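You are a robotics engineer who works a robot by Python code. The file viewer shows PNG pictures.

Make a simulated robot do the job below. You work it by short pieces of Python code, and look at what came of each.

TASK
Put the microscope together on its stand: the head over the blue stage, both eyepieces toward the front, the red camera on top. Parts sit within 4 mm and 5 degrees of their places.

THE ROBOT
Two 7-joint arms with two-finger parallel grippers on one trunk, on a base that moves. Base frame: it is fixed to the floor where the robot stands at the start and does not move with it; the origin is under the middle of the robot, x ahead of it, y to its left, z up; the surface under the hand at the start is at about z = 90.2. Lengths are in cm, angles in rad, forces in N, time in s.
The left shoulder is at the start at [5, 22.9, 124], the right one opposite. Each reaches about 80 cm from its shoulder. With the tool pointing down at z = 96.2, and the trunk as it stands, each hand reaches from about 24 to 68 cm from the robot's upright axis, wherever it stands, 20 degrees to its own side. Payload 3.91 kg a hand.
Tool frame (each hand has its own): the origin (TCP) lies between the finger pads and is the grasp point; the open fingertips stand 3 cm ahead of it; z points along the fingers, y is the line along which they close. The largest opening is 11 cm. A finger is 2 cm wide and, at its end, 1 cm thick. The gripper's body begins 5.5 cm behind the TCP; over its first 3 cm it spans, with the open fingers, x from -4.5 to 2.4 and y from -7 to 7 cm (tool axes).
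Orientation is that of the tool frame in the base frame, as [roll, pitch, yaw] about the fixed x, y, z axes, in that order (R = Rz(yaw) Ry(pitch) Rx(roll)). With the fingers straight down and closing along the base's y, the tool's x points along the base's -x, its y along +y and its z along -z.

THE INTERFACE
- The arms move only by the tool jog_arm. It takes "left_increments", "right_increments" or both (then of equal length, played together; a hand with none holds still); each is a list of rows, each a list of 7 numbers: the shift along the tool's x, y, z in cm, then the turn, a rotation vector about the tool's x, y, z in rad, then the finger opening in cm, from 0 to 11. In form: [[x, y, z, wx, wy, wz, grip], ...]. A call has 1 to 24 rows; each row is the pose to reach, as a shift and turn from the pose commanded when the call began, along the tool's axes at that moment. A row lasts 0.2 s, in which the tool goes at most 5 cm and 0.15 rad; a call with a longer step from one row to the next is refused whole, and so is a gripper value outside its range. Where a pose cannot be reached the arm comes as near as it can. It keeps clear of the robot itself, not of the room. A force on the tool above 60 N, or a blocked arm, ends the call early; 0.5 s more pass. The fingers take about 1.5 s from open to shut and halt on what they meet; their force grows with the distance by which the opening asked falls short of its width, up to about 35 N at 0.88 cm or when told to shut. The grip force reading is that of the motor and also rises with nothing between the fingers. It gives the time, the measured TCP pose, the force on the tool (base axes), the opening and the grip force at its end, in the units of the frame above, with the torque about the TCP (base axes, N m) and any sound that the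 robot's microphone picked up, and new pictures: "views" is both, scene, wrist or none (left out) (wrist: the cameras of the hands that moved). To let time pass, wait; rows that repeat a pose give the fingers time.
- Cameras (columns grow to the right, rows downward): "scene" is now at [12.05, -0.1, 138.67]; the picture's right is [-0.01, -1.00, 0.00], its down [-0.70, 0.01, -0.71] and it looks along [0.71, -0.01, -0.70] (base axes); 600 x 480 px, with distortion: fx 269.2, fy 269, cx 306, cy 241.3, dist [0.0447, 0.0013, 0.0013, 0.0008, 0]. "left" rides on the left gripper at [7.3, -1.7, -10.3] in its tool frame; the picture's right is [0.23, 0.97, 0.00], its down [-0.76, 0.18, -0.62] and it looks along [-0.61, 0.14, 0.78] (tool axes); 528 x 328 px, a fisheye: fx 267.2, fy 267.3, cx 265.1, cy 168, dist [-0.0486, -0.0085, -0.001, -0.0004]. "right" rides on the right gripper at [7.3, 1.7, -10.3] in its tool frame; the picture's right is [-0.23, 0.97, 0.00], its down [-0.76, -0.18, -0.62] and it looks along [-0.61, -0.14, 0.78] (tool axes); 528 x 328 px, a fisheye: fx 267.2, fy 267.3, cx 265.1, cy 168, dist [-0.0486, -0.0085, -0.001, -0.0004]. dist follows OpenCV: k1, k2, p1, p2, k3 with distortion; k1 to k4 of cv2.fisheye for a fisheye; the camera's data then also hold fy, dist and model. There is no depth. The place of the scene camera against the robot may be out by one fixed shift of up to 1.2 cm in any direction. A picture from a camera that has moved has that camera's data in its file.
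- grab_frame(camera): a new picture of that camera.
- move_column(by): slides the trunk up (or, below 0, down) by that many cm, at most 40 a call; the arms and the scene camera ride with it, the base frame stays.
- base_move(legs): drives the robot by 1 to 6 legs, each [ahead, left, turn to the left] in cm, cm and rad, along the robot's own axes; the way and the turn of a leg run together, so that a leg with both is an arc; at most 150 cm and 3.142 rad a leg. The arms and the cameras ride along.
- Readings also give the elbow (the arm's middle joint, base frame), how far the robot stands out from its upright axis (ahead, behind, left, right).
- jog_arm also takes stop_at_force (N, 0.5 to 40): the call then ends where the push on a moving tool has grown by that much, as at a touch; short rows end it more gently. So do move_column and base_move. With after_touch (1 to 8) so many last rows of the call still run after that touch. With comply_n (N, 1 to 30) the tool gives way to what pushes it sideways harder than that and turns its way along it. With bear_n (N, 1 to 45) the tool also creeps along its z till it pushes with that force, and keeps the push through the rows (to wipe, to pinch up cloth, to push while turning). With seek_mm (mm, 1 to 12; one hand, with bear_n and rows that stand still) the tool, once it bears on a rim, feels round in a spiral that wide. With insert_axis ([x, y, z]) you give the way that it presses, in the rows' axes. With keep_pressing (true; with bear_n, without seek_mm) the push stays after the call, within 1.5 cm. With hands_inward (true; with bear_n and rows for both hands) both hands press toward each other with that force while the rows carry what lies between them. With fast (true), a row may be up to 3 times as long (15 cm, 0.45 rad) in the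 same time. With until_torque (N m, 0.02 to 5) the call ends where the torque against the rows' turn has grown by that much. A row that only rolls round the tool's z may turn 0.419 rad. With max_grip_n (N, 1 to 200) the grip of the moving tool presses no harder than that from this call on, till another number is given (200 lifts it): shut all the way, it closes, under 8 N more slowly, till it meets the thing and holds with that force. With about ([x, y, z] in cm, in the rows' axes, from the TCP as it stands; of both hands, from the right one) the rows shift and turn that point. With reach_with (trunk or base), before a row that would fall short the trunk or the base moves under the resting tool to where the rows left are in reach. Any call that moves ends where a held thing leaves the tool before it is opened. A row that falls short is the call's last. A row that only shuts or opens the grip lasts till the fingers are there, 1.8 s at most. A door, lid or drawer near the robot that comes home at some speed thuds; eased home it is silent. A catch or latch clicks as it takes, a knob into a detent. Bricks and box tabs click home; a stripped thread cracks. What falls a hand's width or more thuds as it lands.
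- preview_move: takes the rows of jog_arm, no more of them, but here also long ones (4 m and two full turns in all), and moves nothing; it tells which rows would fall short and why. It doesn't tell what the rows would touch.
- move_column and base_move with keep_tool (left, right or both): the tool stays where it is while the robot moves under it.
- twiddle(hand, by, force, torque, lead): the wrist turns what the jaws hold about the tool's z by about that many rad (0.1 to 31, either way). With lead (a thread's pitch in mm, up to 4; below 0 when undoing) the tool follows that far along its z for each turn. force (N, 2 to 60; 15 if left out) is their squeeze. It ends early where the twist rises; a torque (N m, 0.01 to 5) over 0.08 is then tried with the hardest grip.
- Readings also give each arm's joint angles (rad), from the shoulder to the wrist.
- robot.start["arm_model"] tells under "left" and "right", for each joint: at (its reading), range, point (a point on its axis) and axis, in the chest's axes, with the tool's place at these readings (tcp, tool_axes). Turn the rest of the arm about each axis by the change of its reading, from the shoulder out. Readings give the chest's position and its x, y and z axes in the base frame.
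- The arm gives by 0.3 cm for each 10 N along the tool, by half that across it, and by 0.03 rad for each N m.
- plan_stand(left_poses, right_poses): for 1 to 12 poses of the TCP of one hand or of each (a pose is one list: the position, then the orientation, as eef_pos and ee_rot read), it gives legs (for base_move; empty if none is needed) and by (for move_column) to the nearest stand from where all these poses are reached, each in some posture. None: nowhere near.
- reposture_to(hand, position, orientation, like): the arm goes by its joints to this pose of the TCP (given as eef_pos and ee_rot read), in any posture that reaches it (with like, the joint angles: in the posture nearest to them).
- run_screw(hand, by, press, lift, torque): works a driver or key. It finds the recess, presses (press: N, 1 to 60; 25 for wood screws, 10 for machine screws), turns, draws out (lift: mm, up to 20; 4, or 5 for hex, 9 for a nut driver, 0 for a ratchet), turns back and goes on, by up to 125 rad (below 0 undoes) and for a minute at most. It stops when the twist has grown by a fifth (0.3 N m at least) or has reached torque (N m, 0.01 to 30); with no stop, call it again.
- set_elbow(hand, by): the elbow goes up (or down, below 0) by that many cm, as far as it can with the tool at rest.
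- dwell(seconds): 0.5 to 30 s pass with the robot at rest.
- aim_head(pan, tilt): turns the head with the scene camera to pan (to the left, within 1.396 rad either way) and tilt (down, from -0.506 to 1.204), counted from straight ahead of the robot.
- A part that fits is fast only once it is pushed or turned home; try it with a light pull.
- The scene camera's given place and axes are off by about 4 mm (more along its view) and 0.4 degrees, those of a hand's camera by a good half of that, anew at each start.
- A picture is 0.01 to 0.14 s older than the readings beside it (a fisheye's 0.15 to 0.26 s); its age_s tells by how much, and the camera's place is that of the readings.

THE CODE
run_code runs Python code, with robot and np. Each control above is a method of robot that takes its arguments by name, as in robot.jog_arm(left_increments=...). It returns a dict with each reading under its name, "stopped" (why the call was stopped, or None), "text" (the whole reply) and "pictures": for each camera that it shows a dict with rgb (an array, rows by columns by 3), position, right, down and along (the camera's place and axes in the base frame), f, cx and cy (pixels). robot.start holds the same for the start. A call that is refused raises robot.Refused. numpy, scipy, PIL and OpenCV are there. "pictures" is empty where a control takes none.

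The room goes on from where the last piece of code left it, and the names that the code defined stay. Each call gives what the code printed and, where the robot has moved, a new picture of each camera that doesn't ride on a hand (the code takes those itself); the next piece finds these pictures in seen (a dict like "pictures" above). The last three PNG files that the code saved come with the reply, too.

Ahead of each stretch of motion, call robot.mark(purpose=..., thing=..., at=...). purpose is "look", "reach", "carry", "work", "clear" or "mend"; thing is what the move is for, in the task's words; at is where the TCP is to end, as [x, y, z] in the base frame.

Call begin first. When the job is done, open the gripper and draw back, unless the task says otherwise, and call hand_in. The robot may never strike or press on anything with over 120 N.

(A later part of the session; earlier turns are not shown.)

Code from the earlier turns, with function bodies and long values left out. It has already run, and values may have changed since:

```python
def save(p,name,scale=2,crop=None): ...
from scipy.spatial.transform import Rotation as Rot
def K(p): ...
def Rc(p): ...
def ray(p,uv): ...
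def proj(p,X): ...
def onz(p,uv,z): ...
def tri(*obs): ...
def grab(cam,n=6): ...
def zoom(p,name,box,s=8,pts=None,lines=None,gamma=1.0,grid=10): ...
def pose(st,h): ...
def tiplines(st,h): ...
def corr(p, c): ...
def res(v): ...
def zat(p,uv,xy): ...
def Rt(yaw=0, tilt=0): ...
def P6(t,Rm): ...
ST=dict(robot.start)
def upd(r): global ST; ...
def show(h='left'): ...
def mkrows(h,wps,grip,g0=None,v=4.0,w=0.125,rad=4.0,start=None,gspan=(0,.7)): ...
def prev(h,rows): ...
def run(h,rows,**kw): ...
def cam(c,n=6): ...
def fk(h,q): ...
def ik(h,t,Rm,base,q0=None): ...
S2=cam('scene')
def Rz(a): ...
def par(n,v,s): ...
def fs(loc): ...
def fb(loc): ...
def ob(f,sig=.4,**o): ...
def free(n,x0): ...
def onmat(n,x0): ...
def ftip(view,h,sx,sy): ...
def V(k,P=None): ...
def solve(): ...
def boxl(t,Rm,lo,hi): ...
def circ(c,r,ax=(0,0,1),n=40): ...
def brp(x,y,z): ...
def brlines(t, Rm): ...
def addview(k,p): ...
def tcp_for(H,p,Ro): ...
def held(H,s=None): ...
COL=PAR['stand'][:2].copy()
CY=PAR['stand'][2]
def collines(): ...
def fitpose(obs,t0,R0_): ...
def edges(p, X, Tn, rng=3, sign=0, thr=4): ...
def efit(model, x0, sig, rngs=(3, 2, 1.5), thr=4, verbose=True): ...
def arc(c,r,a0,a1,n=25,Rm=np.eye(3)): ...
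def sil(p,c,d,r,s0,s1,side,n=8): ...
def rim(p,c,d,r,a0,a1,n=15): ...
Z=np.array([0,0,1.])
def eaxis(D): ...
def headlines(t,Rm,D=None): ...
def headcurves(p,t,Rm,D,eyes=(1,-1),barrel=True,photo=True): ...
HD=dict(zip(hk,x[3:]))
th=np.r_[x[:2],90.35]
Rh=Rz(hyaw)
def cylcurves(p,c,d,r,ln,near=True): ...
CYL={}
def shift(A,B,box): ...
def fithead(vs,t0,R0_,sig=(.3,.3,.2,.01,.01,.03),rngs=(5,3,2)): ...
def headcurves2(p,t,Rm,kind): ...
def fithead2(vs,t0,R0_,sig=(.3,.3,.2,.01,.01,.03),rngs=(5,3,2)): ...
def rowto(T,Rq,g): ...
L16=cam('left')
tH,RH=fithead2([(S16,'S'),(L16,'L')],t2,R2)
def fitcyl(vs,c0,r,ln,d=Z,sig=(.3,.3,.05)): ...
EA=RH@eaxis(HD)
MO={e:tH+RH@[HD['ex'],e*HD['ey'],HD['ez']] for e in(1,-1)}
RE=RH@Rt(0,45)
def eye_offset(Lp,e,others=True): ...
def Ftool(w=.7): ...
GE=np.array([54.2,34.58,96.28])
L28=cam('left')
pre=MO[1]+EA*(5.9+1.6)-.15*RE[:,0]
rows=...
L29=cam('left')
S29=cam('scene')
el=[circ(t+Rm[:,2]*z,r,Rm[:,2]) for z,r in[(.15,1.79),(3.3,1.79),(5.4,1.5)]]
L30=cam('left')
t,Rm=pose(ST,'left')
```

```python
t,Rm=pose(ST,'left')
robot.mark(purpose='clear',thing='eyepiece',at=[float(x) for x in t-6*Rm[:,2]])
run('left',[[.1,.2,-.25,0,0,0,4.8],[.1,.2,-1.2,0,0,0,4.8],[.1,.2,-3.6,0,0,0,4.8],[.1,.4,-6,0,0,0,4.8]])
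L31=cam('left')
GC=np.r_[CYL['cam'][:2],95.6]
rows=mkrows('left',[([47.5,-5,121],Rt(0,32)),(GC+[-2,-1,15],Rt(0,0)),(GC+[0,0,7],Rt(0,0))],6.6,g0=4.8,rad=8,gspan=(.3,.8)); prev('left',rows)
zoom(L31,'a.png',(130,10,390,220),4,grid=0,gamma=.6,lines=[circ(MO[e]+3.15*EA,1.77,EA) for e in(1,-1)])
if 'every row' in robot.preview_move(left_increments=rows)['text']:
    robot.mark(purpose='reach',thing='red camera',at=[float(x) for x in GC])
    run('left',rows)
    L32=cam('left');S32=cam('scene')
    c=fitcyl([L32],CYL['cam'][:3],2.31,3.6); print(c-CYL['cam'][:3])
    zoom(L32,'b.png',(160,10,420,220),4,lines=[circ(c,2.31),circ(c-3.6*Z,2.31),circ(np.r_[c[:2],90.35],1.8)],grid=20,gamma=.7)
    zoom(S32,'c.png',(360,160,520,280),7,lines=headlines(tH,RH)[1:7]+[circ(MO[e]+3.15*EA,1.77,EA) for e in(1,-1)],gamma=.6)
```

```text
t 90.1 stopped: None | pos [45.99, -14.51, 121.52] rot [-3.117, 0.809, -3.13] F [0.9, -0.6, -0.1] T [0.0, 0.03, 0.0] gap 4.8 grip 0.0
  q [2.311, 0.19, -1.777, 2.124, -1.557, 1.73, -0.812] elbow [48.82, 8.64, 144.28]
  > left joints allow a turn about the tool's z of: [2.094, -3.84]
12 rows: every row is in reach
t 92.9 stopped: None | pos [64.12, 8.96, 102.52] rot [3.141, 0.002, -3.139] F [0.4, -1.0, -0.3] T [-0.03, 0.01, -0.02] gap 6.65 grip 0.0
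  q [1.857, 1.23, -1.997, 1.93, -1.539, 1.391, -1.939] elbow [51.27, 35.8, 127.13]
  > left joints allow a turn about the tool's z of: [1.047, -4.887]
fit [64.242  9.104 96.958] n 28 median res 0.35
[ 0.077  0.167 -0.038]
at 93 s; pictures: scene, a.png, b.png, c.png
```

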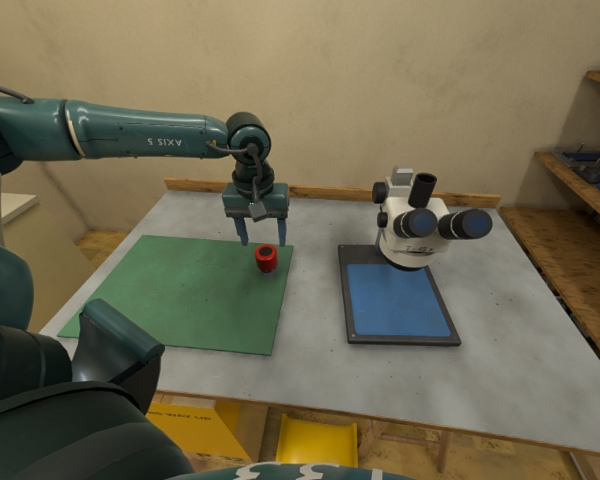

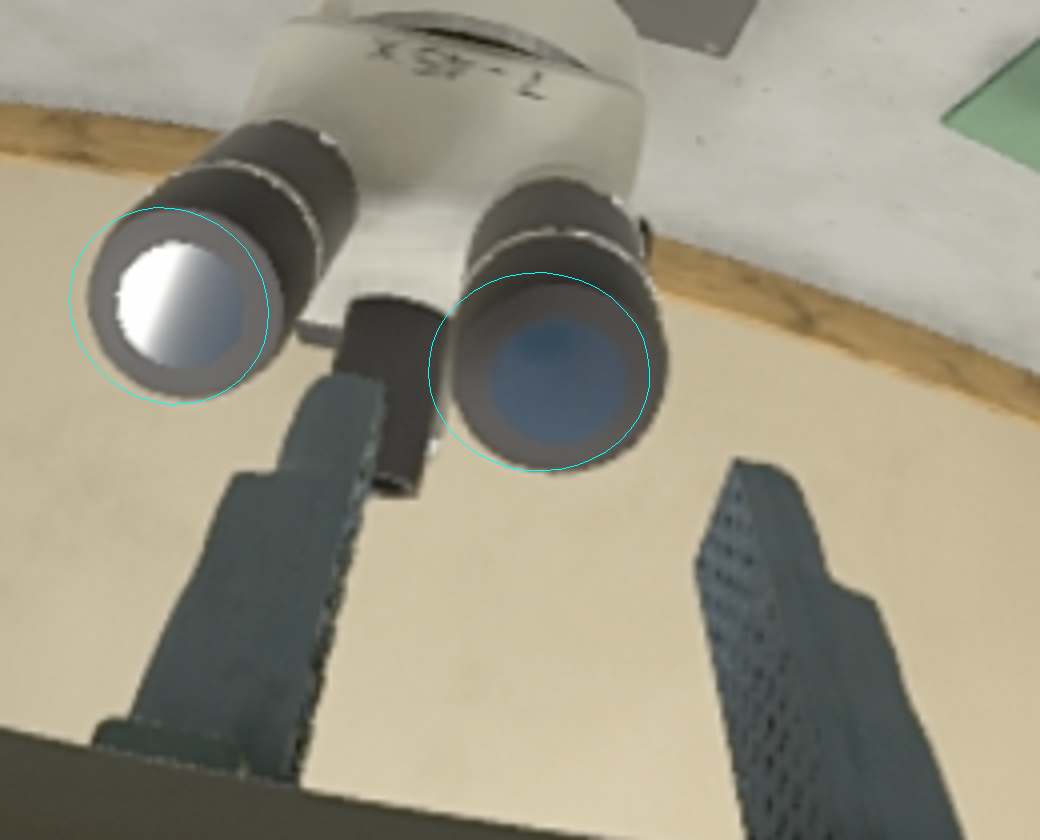

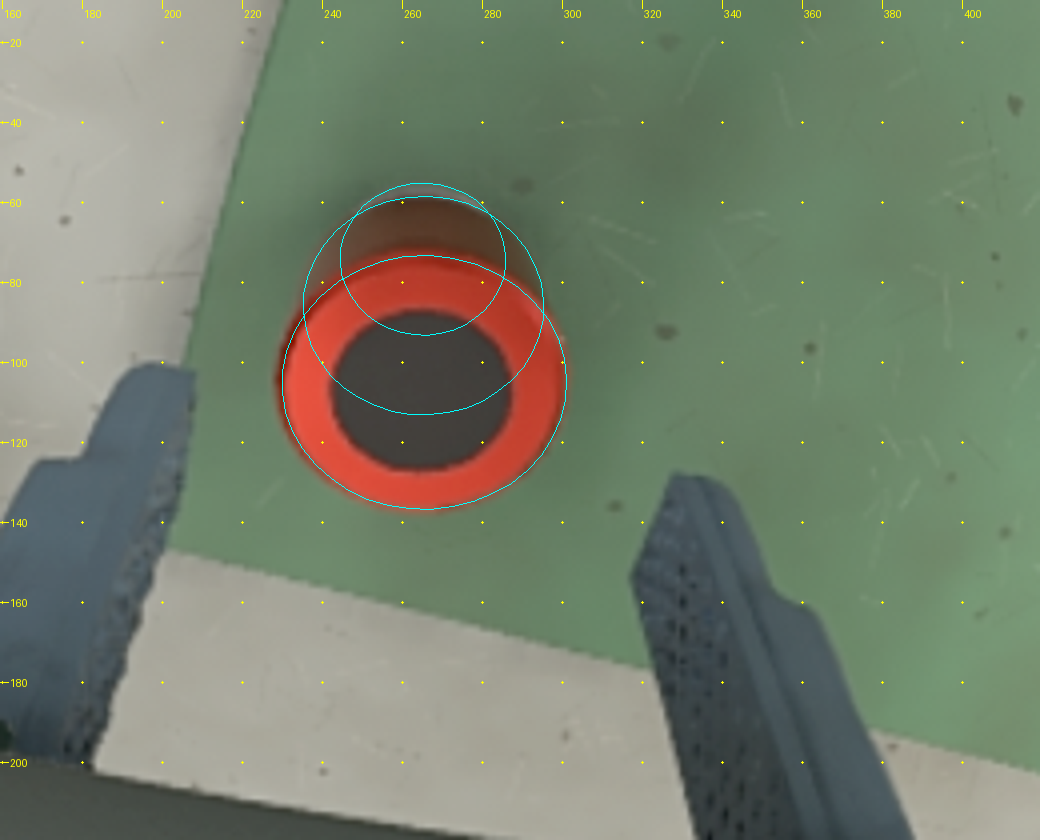

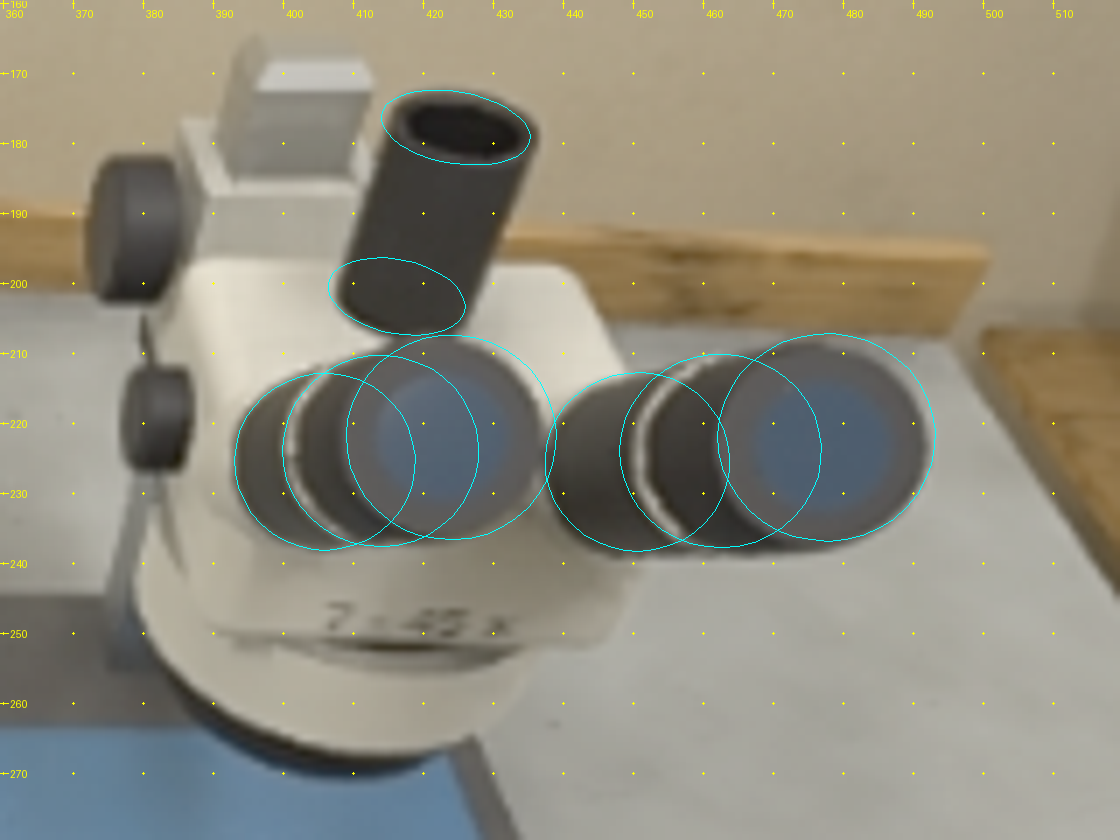

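```python
def curves3(p,t,Rm,photo=True):
    D=HD;z=Rm[:,2];d=Rm@eaxis(D);o=[]
    for e in(1,-1):
        c=t+Rm@[D['ex'],e*D['ey'],D['ez']]
        o+=[rim(p,c+3.2*d,d,1.08,0,350,30),rim(p,c+3.15*d,d,1.72,*((100,260) if e<0 else(100,140)),20),rim(p,c-D['ln']*d,d,D['er'],*((-70,70) if e>0 else (-80,-35)),15)]
    if photo:
        c=t+Rm@[D['px'],0,D['pz']];o+=[sil(p,c,z,D['pr'],-4,-.3,s,12) for s in(1,-1)]+[rim(p,c,z,D['pr'],110,250,12)]
    return [(p,X) for X in o]
def fit3(vs,photo=True):
    x=efit(lambda x:sum([curves3(p,tH+x[:3],RH@Rz(x[3]),photo) for p in vs],[]),[0,0,0,-1],[.05,.1,.03,3],rngs=(2.5,1.5,1),thr=5); return tH+x[:3],RH@Rz(x[3])
tH2,RH2=fit3([S32]); print(Rot.from_matrix(RH2).as_euler('xyz',degrees=True),'stand',CY)
PT=tH2+RH2@[HD['px'],0,HD['pz']]; print('photo top',PT,'before',tH+RH@[HD['px'],0,HD['pz']])
ideal=np.r_[COL,105]+Rz(CY)@[-11.12,0,2.85-5.55]
for e in(1,-1):
    l=np.array([HD['ex'],e*HD['ey'],HD['ez']]); print(tH2+RH2@l-(ideal+Rz(CY)@l), tH+RH@l-(ideal+Rz(CY)@l))
print('stand shift px',shift(S2,S32,(335,300,470,355)),'mat',shift(S2,S32,(230,320,300,360)))
```

```text
fit [-0.075 -0.076 -0.01  -1.784] n 116 median res 0.13
[-0.226 -0.966 -0.988] stand 0.8566149523241373
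photo top [ 60.054 -17.685 117.372] before [ 60.129 -17.542 117.382]
[-0.251  0.181 -0.343] [-0.273  0.073 -0.334]
[-0.451  0.181 -0.318] [-0.28   0.073 -0.306]
stand shift px [0.32 0.4 ] mat [0.77 0.08]
at 93 s; pictures: none, as the robot has not moved
```

```python
GC=np.array([64.18,8.98,95.9])
run('left',mkrows('left',[(GC,Rt(0,0))],6.1,g0=6.6,v=2.5))
if ST['stopped'] is None and np.linalg.norm(ST['left_contact_force'])<3 and np.linalg.norm(np.array(ST['left_eef_pos'])-GC)<.35:
    run('left',[[0,0,0,0,0,0,0]],max_grip_n=25)
L33=cam('left');S33=cam('scene')
t,Rm=pose(ST,'left')
c=fitcyl([L33],CYL['cam'][:3],2.31,3.6); print('top in tool',Rm.T@(c-t),Rm.T@(CYL['cam'][:3]-t))
CB=t[2]-90.35
zoom(L33,'a.png',(160,50,380,230),5,lines=[circ(c,2.31),circ(c-3.6*Z,2.31),circ(np.r_[c[:2],90.35],1.8)],grid=20,gamma=.7)
ZH=RH2[:,2]; RCm=RH2@Rt(70,0); pre=PT+ZH*(CB+1.5)
rows=mkrows('left',[(t+[-1,-1,14],Rt(10,0)),(pre+[0,11,2.5],Rt(58,0)),(pre+ZH*2.5,RCm),(pre,RCm)],0,rad=8,v=3.6); prev('left',rows)
print([np.round(t+Rm@r_[:3]-PT-[0,0,CB],1) for r_ in rows[6:]])
```

```text
t 94.3 stopped: None | pos [64.26, 9.01, 95.95] rot [3.141, 0.002, -3.137] F [0.6, 0.3, -0.7] T [0.01, 0.02, -0.02] gap 6.07 grip 0.0
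  q [1.761, 1.182, -2.103, 1.883, -1.616, 1.21, -1.925] elbow [52.41, 34.51, 125.74]
  > left joints allow a turn about the tool's z of: [1.047, -4.887]
t 95.2 stopped: None | pos [64.26, 9.0, 95.94] rot [3.141, 0.002, -3.139] F [-0.8, 0.2, 0.1] T [0.0, -0.03, -0.01] gap 4.74 grip 23.2
  q [1.759, 1.182, -2.103, 1.883, -1.616, 1.21, -1.923] elbow [52.41, 34.51, 125.74]
  > left joints allow a turn about the tool's z of: [1.047, -4.887]
fit [64.103  9.005 97.088] n 25 median res 0.53
top in tool [ 0.155  0.006 -1.148] [ 0.093 -0.062 -1.056]
16 rows: every row is in reach
[array([ 2. , 20.3, -6.7]), array([ 1.5, 18.1, -4.2]), array([ 1. , 16. , -1.7]), array([ 0.5, 13.8,  0.8]), array([ 0.1, 11.3,  2.6]), array([-0.1,  8.4,  3.7]), array([-0.1,  5. ,  4. ]), array([-0.2,  1.4,  4. ]), array([-0.1,  0. ,  2.7]), array([-0.1,  0. ,  1.5])]
at 95 s; pictures: scene, a.png
```

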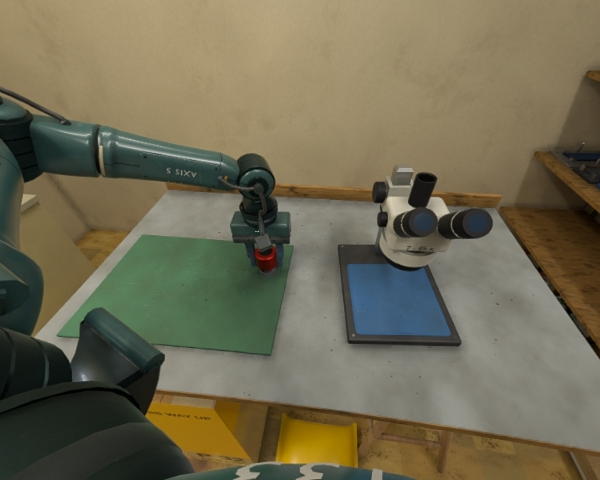

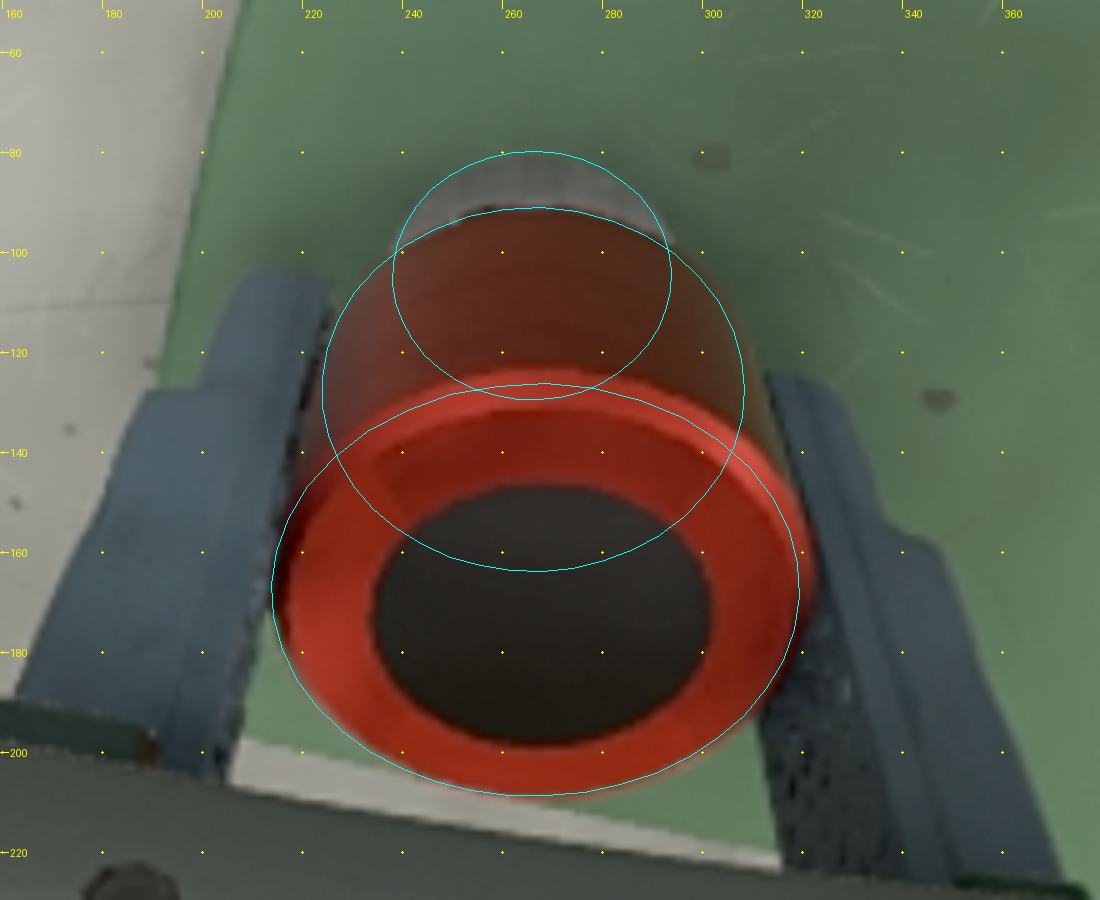

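```python
robot.mark(purpose='carry',thing='red camera',at=[float(x) for x in PT+ZH*(CB-2.7)])
run('left',rows)
L34=cam('left');S34=cam('scene',10)
t,Rm=pose(ST,'left'); z=Rm[:,2]; print('tube top in tool (readings)',Rm.T@(PT-t),'angle',Rot.from_matrix(Rm.T@RCm).as_rotvec())
def caml(t,Rm): return [circ(t+Rm@[.12,0,zz],r,Rm[:,2]) for zz,r in[(-1.1,2.35),(2.5,2.35),(CB,1.8)]]
zoom(L34,'a.png',(160,20,420,220),5,lines=headlines(tH2,RH2)[1:7]+caml(t,Rm),grid=20,gamma=.6)
zoom(S34,'b.png',(390,90,490,215),8,lines=headlines(tH2,RH2)[1:3]+caml(t,Rm),gamma=.7)
```

```text
t 98.8 stopped: None | pos [60.01, -17.64, 124.56] rot [-3.123, -0.001, -1.937] F [0.0, -0.7, -1.3] T [0.0, -0.01, 0.03] gap 4.73 grip 22.5
  q [2.145, 0.342, -1.854, 1.285, -1.052, 1.648, -0.525] elbow [53.05, 11.45, 139.62]
  > left joints allow a turn about the tool's z of: [2.443, -3.84]
tube top in tool (readings) [0.019 0.076 7.187] angle [-0.001 -0.003  0.   ]
at 99 s; pictures: scene, a.png, b.png
```

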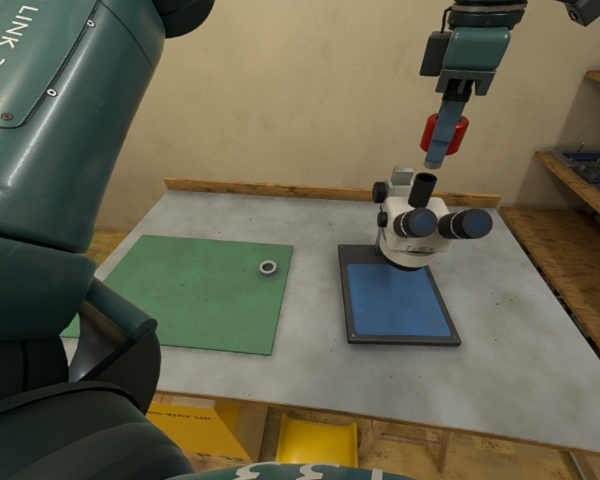

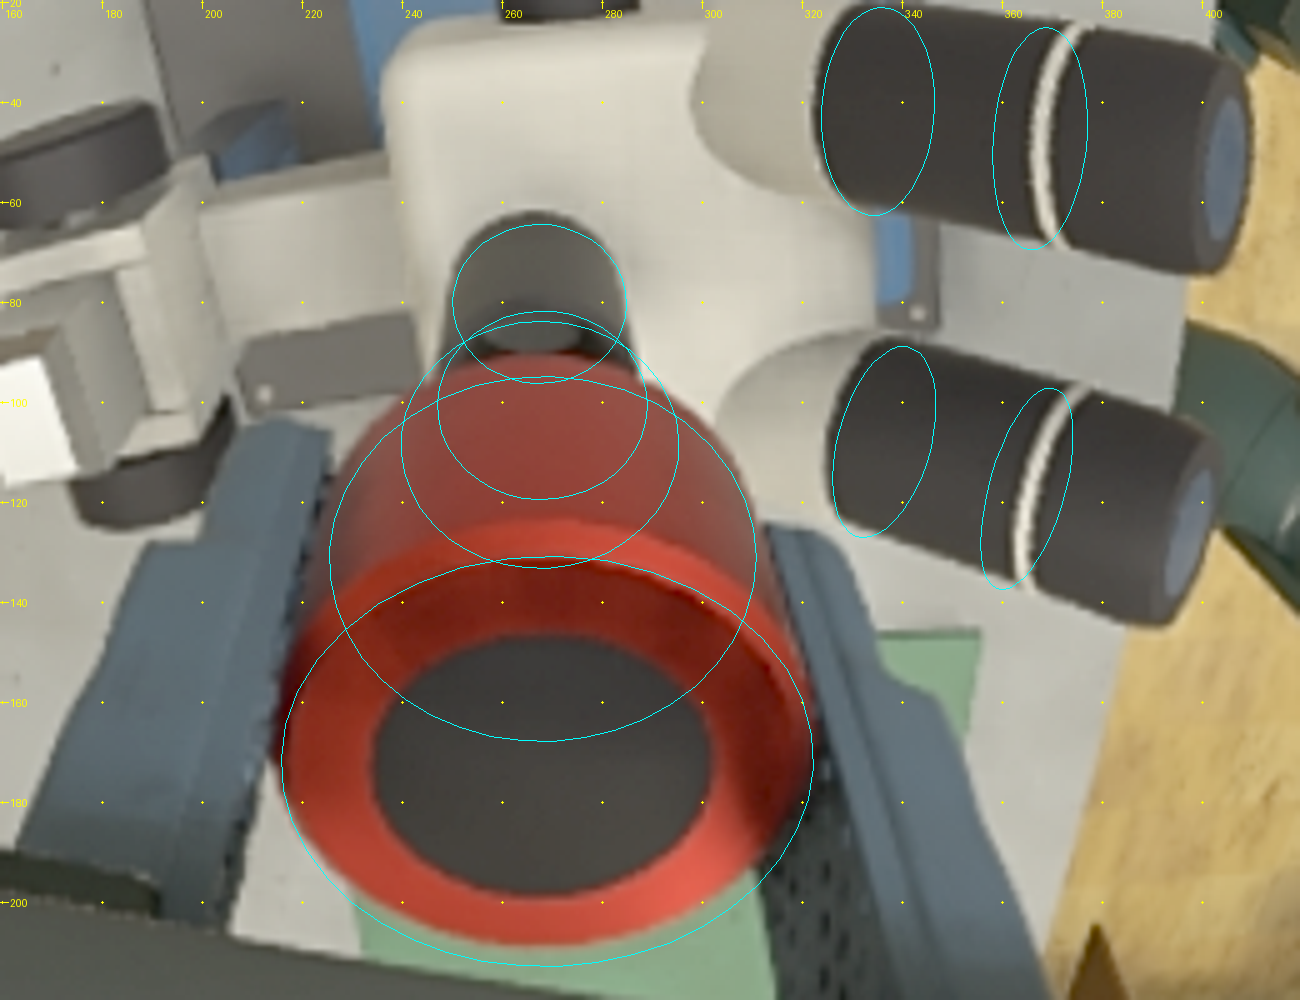

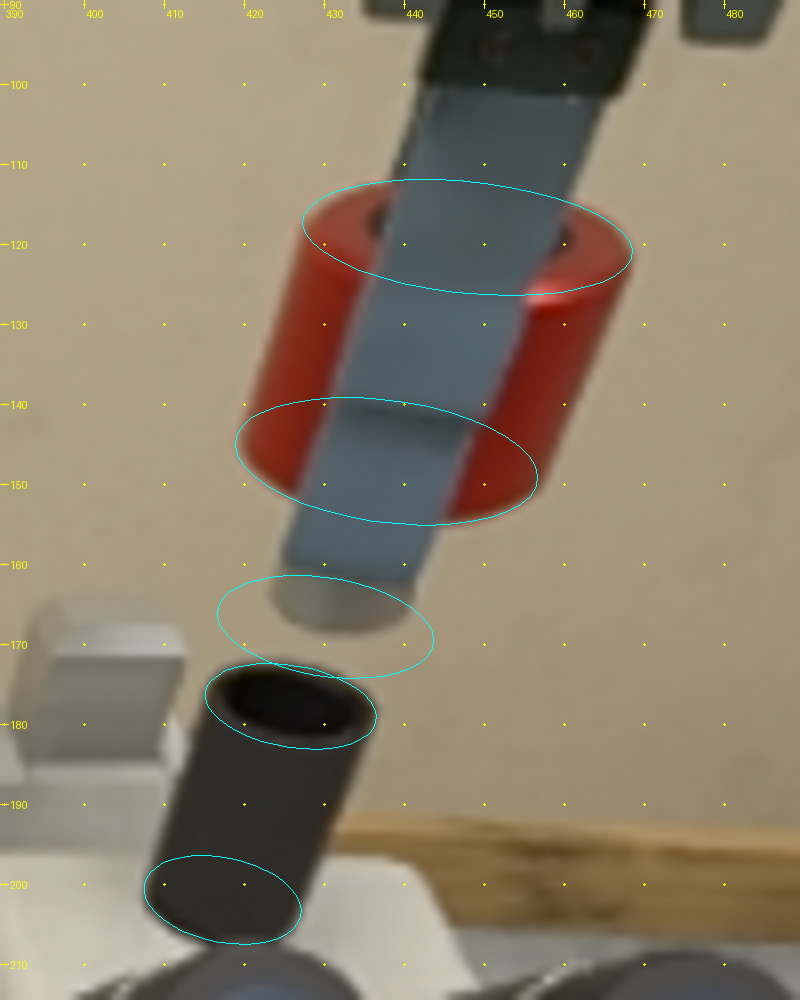

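```python
t,Rm=pose(ST,'left'); z=Rm[:,2]
def m(x):
    c=t+Rm@[x[0],x[1],0]
    return [(S34,sil(S34,c,z,x[2],-.6,2.1,s,15)) for s in(1,-1)]+[(S34,rim(S34,c+x[3]*z,z,x[4],-85,85,25))]+[(L34,rim(L34,c+x[5]*z,z,x[6],0,350,40))]
xc=efit(m,[.2,0,2.37,4.9,1.15,-1.15,1.45],[.2,.1,.1,.4,.1,.15,.1],rngs=(2.5,1.5,1),thr=5)
def m(x):
    c=PT+Rm@[x[0],x[1],x[2]]
    return [(S34,sil(S34,c,z,1.49,.3,3.8,s,15)) for s in(1,-1)]+[(S34,rim(S34,c,z,1.49,100,260,20))]+[(L34,rim(L34,c+4.55*z,z,1.49,-80,80,25))]
xt=efit(m,[0,0,0],[.2,.1,.1],rngs=(2.5,1.5,1),thr=5)
print('tube in tool',Rm.T@(PT-t)+xt,'nose',xc[:2])
tt,RR=th,Rh
print('bore',efit(lambda x:[(L16,rim(L16,tH+RH@[HD['px'],0,HD['pz']],Z,x[0],0,350,50))],[1.22],[.1],rngs=(2,1.5),thr=2))
zoom(S34,'a.png',(245,245,295,290),16,gamma=.7,lines=[circ(np.r_[CYL['cam'][:2],zz],r) for zz,r in[(90.35,1.8),(92,1.8),(92,1.2)]])
```

```text
fit [ 0.191 -0.069  2.366  5.199  1.098 -1.049  1.512] n 95 median res 0.12
fit [ 0.021 -0.109  0.047] n 70 median res 0.17
tube in tool [ 0.039 -0.033  7.234] nose [ 0.191 -0.069]
fit [1.287] n 29 median res 0.21
bore [1.287]
at 99 s; pictures: a.png
```

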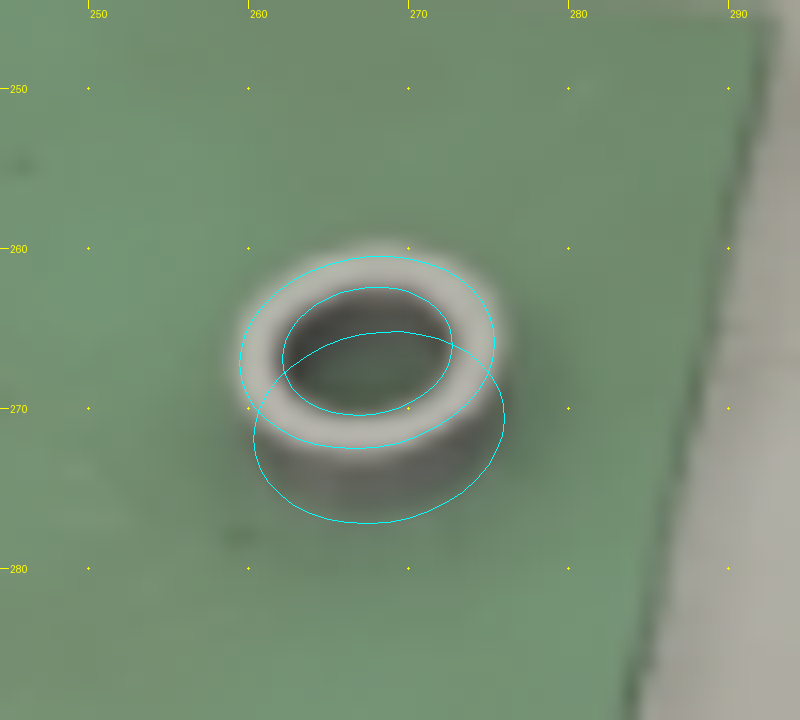

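```python
zs=[.4,.85,1.25,1.6,1.9,2.2,2.55,2.95,3.35,3.75,4.05,4.3,4.5,4.7,4.9,5.1]
run('left',[[-.15,.05,zz,0,0,0,0] for zz in zs],stop_at_force=7)
L35=cam('left');S35=cam('scene',10); Ftool(1.2)
t,Rm=pose(ST,'left'); print('tube top in tool (readings)',Rm.T@(PT-t))
zoom(S35,'b.png',(380,110,500,245),8,lines=headlines(tH2,RH2)[1:3],gamma=.7)
zoom(L35,'a.png',(160,20,420,220),4,grid=0,gamma=.6)
```

```text
t 102.6 stopped: stopped in row 16 (left hand): the force on the tool changed by as much as was asked; the commanded pose now lies on the row's line, as far along as the tool got | pos [60.0, -17.49, 119.89] rot [-3.123, -0.001, -1.939] F [1.9, -0.6, 0.2] T [0.0, 0.0, 0.04] gap 4.73 grip 22.7
  q [2.082, 0.377, -1.874, 1.375, -1.105, 1.562, -0.489] elbow [54.53, 12.23, 138.39]
  > left joints allow a turn about the tool's z of: [2.443, -3.84]
  > stopped in row 16 (left hand): the force on the tool changed by as much as was asked; the commanded pose now lies on the row's line, as far along as the tool got
F tool [-0.123 -2.014 -1.363] T tool [ 0.    -0.001 -0.04 ]
tube top in tool (readings) [ 0.16  -0.074  2.52 ]
at 103 s; pictures: scene, b.png, a.png
```

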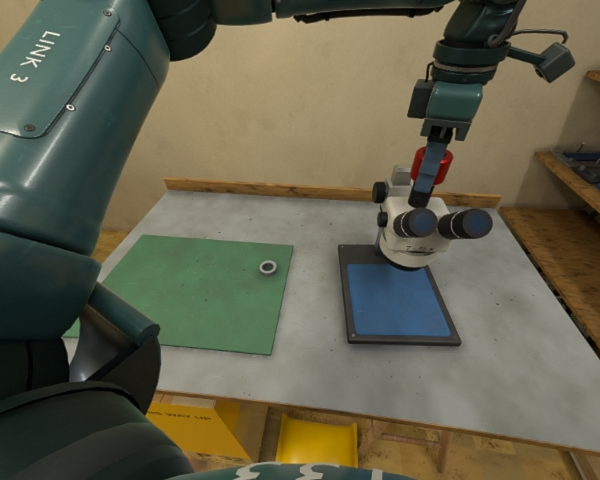

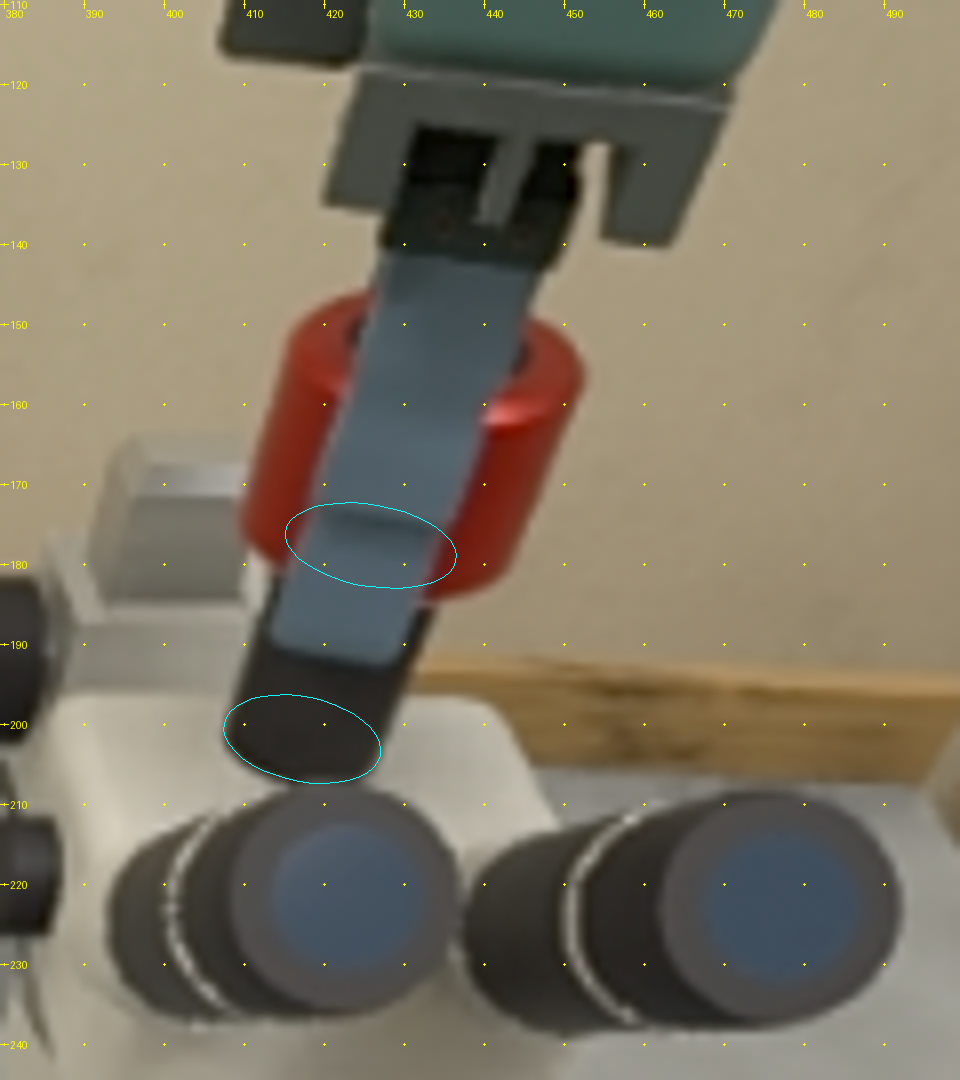

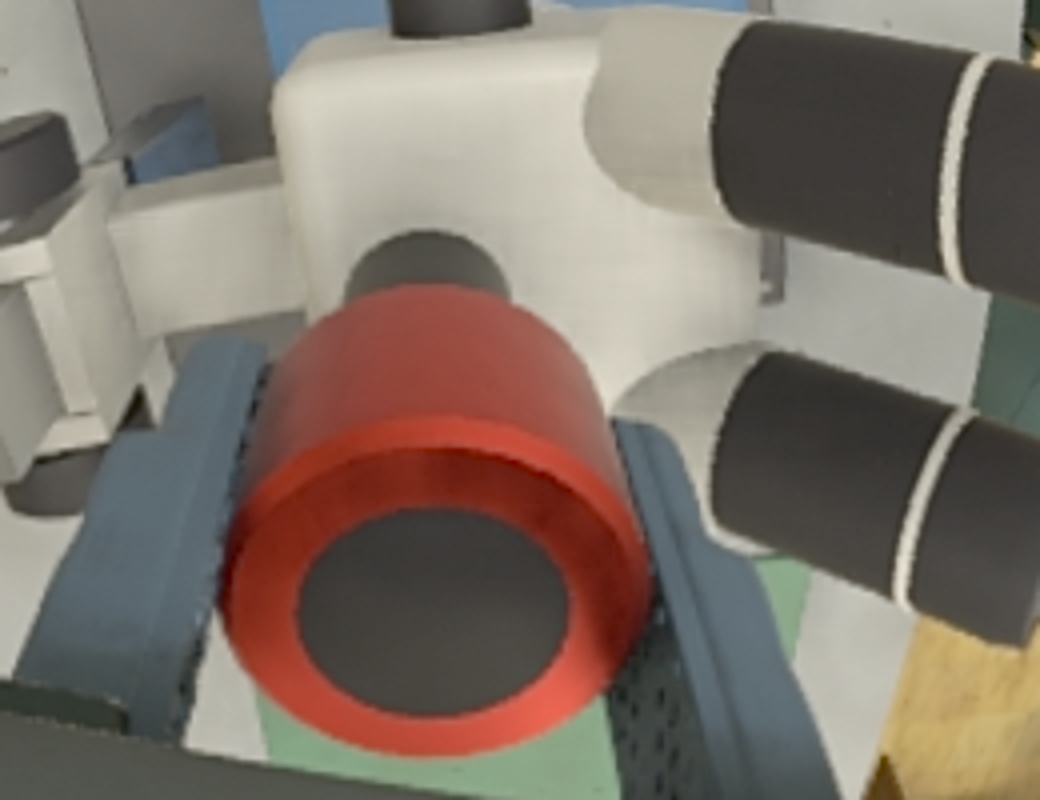

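```python
t,Rm=pose(ST,'left'); END=[53.,4.,126.]
rows=[[0,0,0,0,0,0,6.6]]+mkrows('left',[(t+ZH*8.5,Rm),(END,Rt(45,0))],6.6,rad=3,v=3.6); prev('left',rows)
print([np.round(t+Rm@r_[:3]-PT,1) for r_ in rows[:7]])
if 'every row' in robot.preview_move(left_increments=rows)['text']:
    robot.mark(purpose='clear',thing='red camera',at=END)
    run('left',rows)
    S36=cam('scene',12)
    tF,RF=fit3([S36],photo=False); print('head',tF,Rot.from_matrix(RF).as_euler('xyz',degrees=True))
    x=efit(lambda x:[(S36,rim(S36,PT+ZH*x[0],ZH,1.5,0,350,30))],[3.6],[.5],rngs=(2.5,1.5)); print('camera top above tube',x)
    print('stand shift px',shift(S2,S36,(335,300,470,355)),'mat',shift(S2,S36,(230,320,300,360)))
    zoom(S36,'a.png',(330,130,510,355),5,gamma=.75,grid=0)
    zoom(S36,'b.png',(360,135,510,280),7,gamma=.7,lines=[circ(PT+ZH*s,2.36,ZH) for s in(0,3.55)]+headlines(tF,RF)[3:7])
```

```text
12 rows: every row is in reach
[array([-0.1,  0.2,  2.5]), array([-0.1,  0.2,  4.1]), array([-0.1,  0.2,  7.4]), array([-0.4,  0.8, 10. ]), array([-1.1,  2.9, 10.7]), array([-2. ,  6. , 10.4]), array([-3. ,  9.1, 10. ])]
t 105.7 stopped: None | pos [53.03, 4.11, 126.22] rot [-3.139, 0.005, -2.356] F [0.1, 0.5, 1.0] T [0.0, -0.02, -0.06] gap 6.62 grip 0.2
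  q [2.344, 1.033, -1.745, 2.028, -0.997, 1.836, -0.796] elbow [51.11, 32.64, 136.4]
  > left joints allow a turn about the tool's z of: [2.269, -4.014]
fit [-0.073 -0.067 -0.026 -1.646] n 76 median res 0.14
head [ 58.189 -17.704 102.055] [-0.228 -0.966 -0.85 ]
fit [3.857] n 21 median res 0.32
camera top above tube [3.857]
stand shift px [0.06 0.52] mat [0.63 0.33]
at 106 s; pictures: scene, a.png, b.png
```

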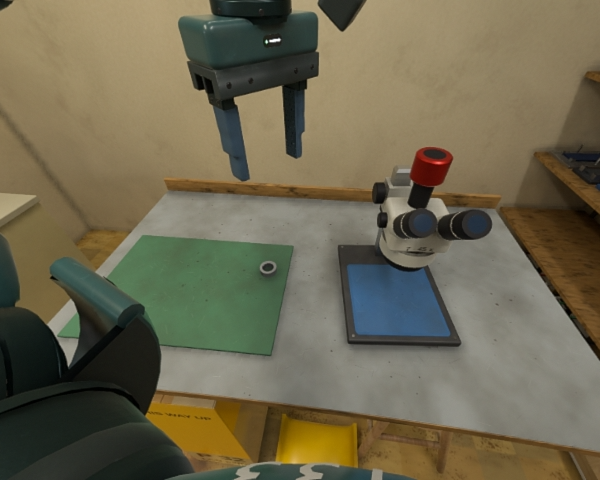

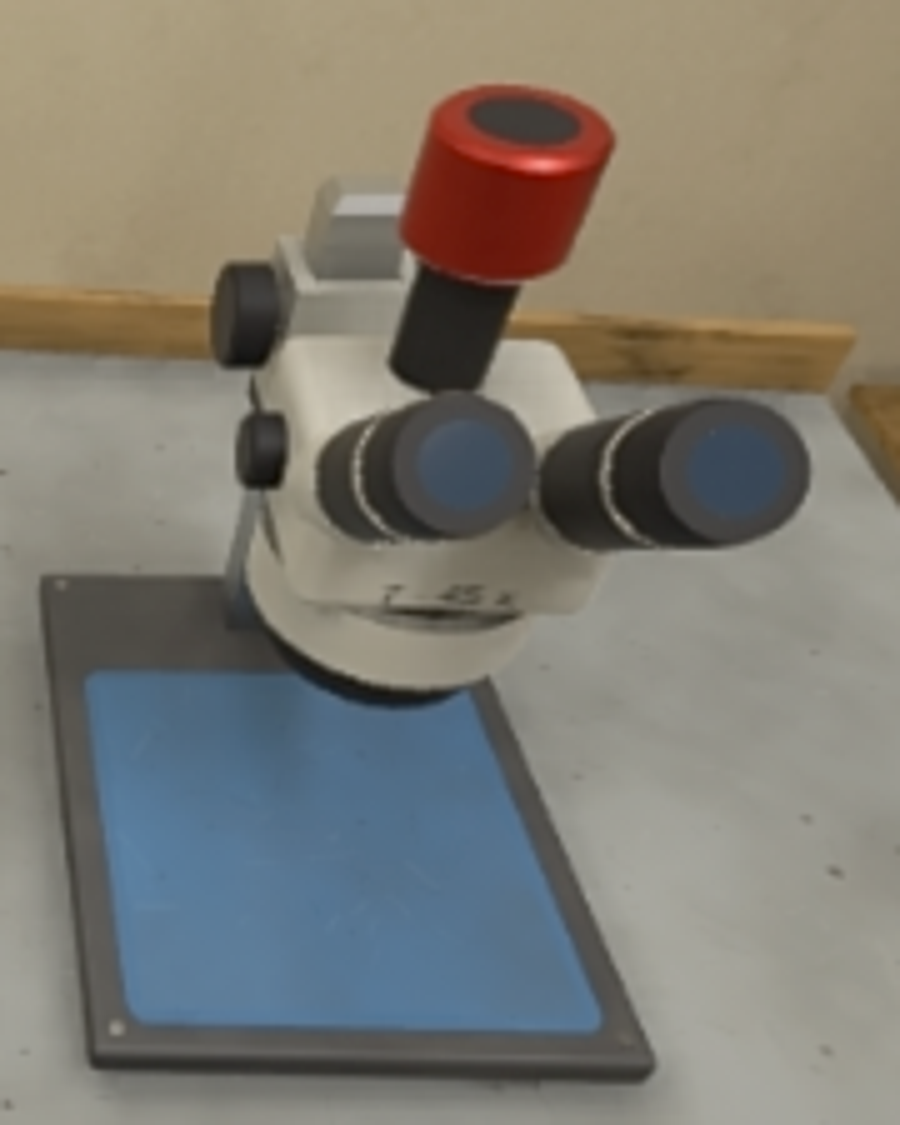

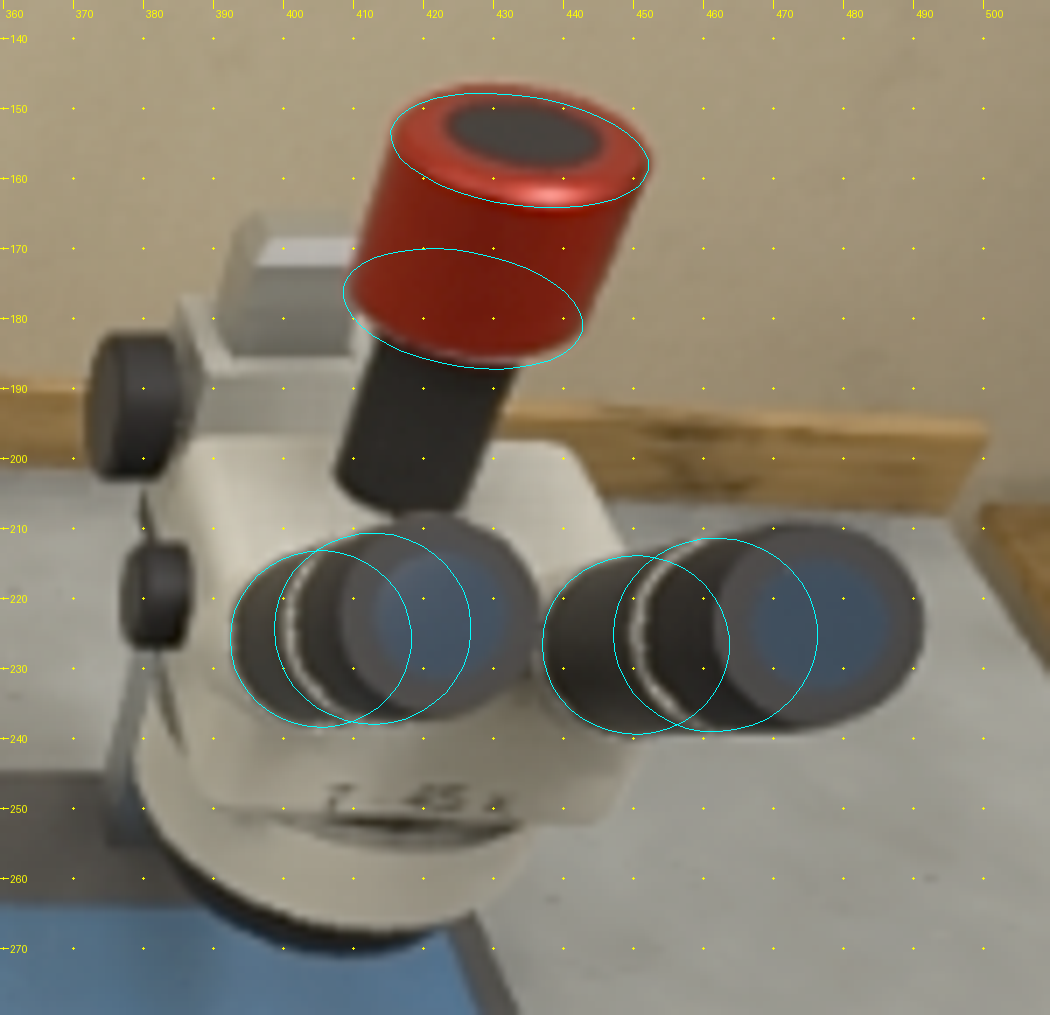

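Request:
hand_in()

```text
Handed in.
```

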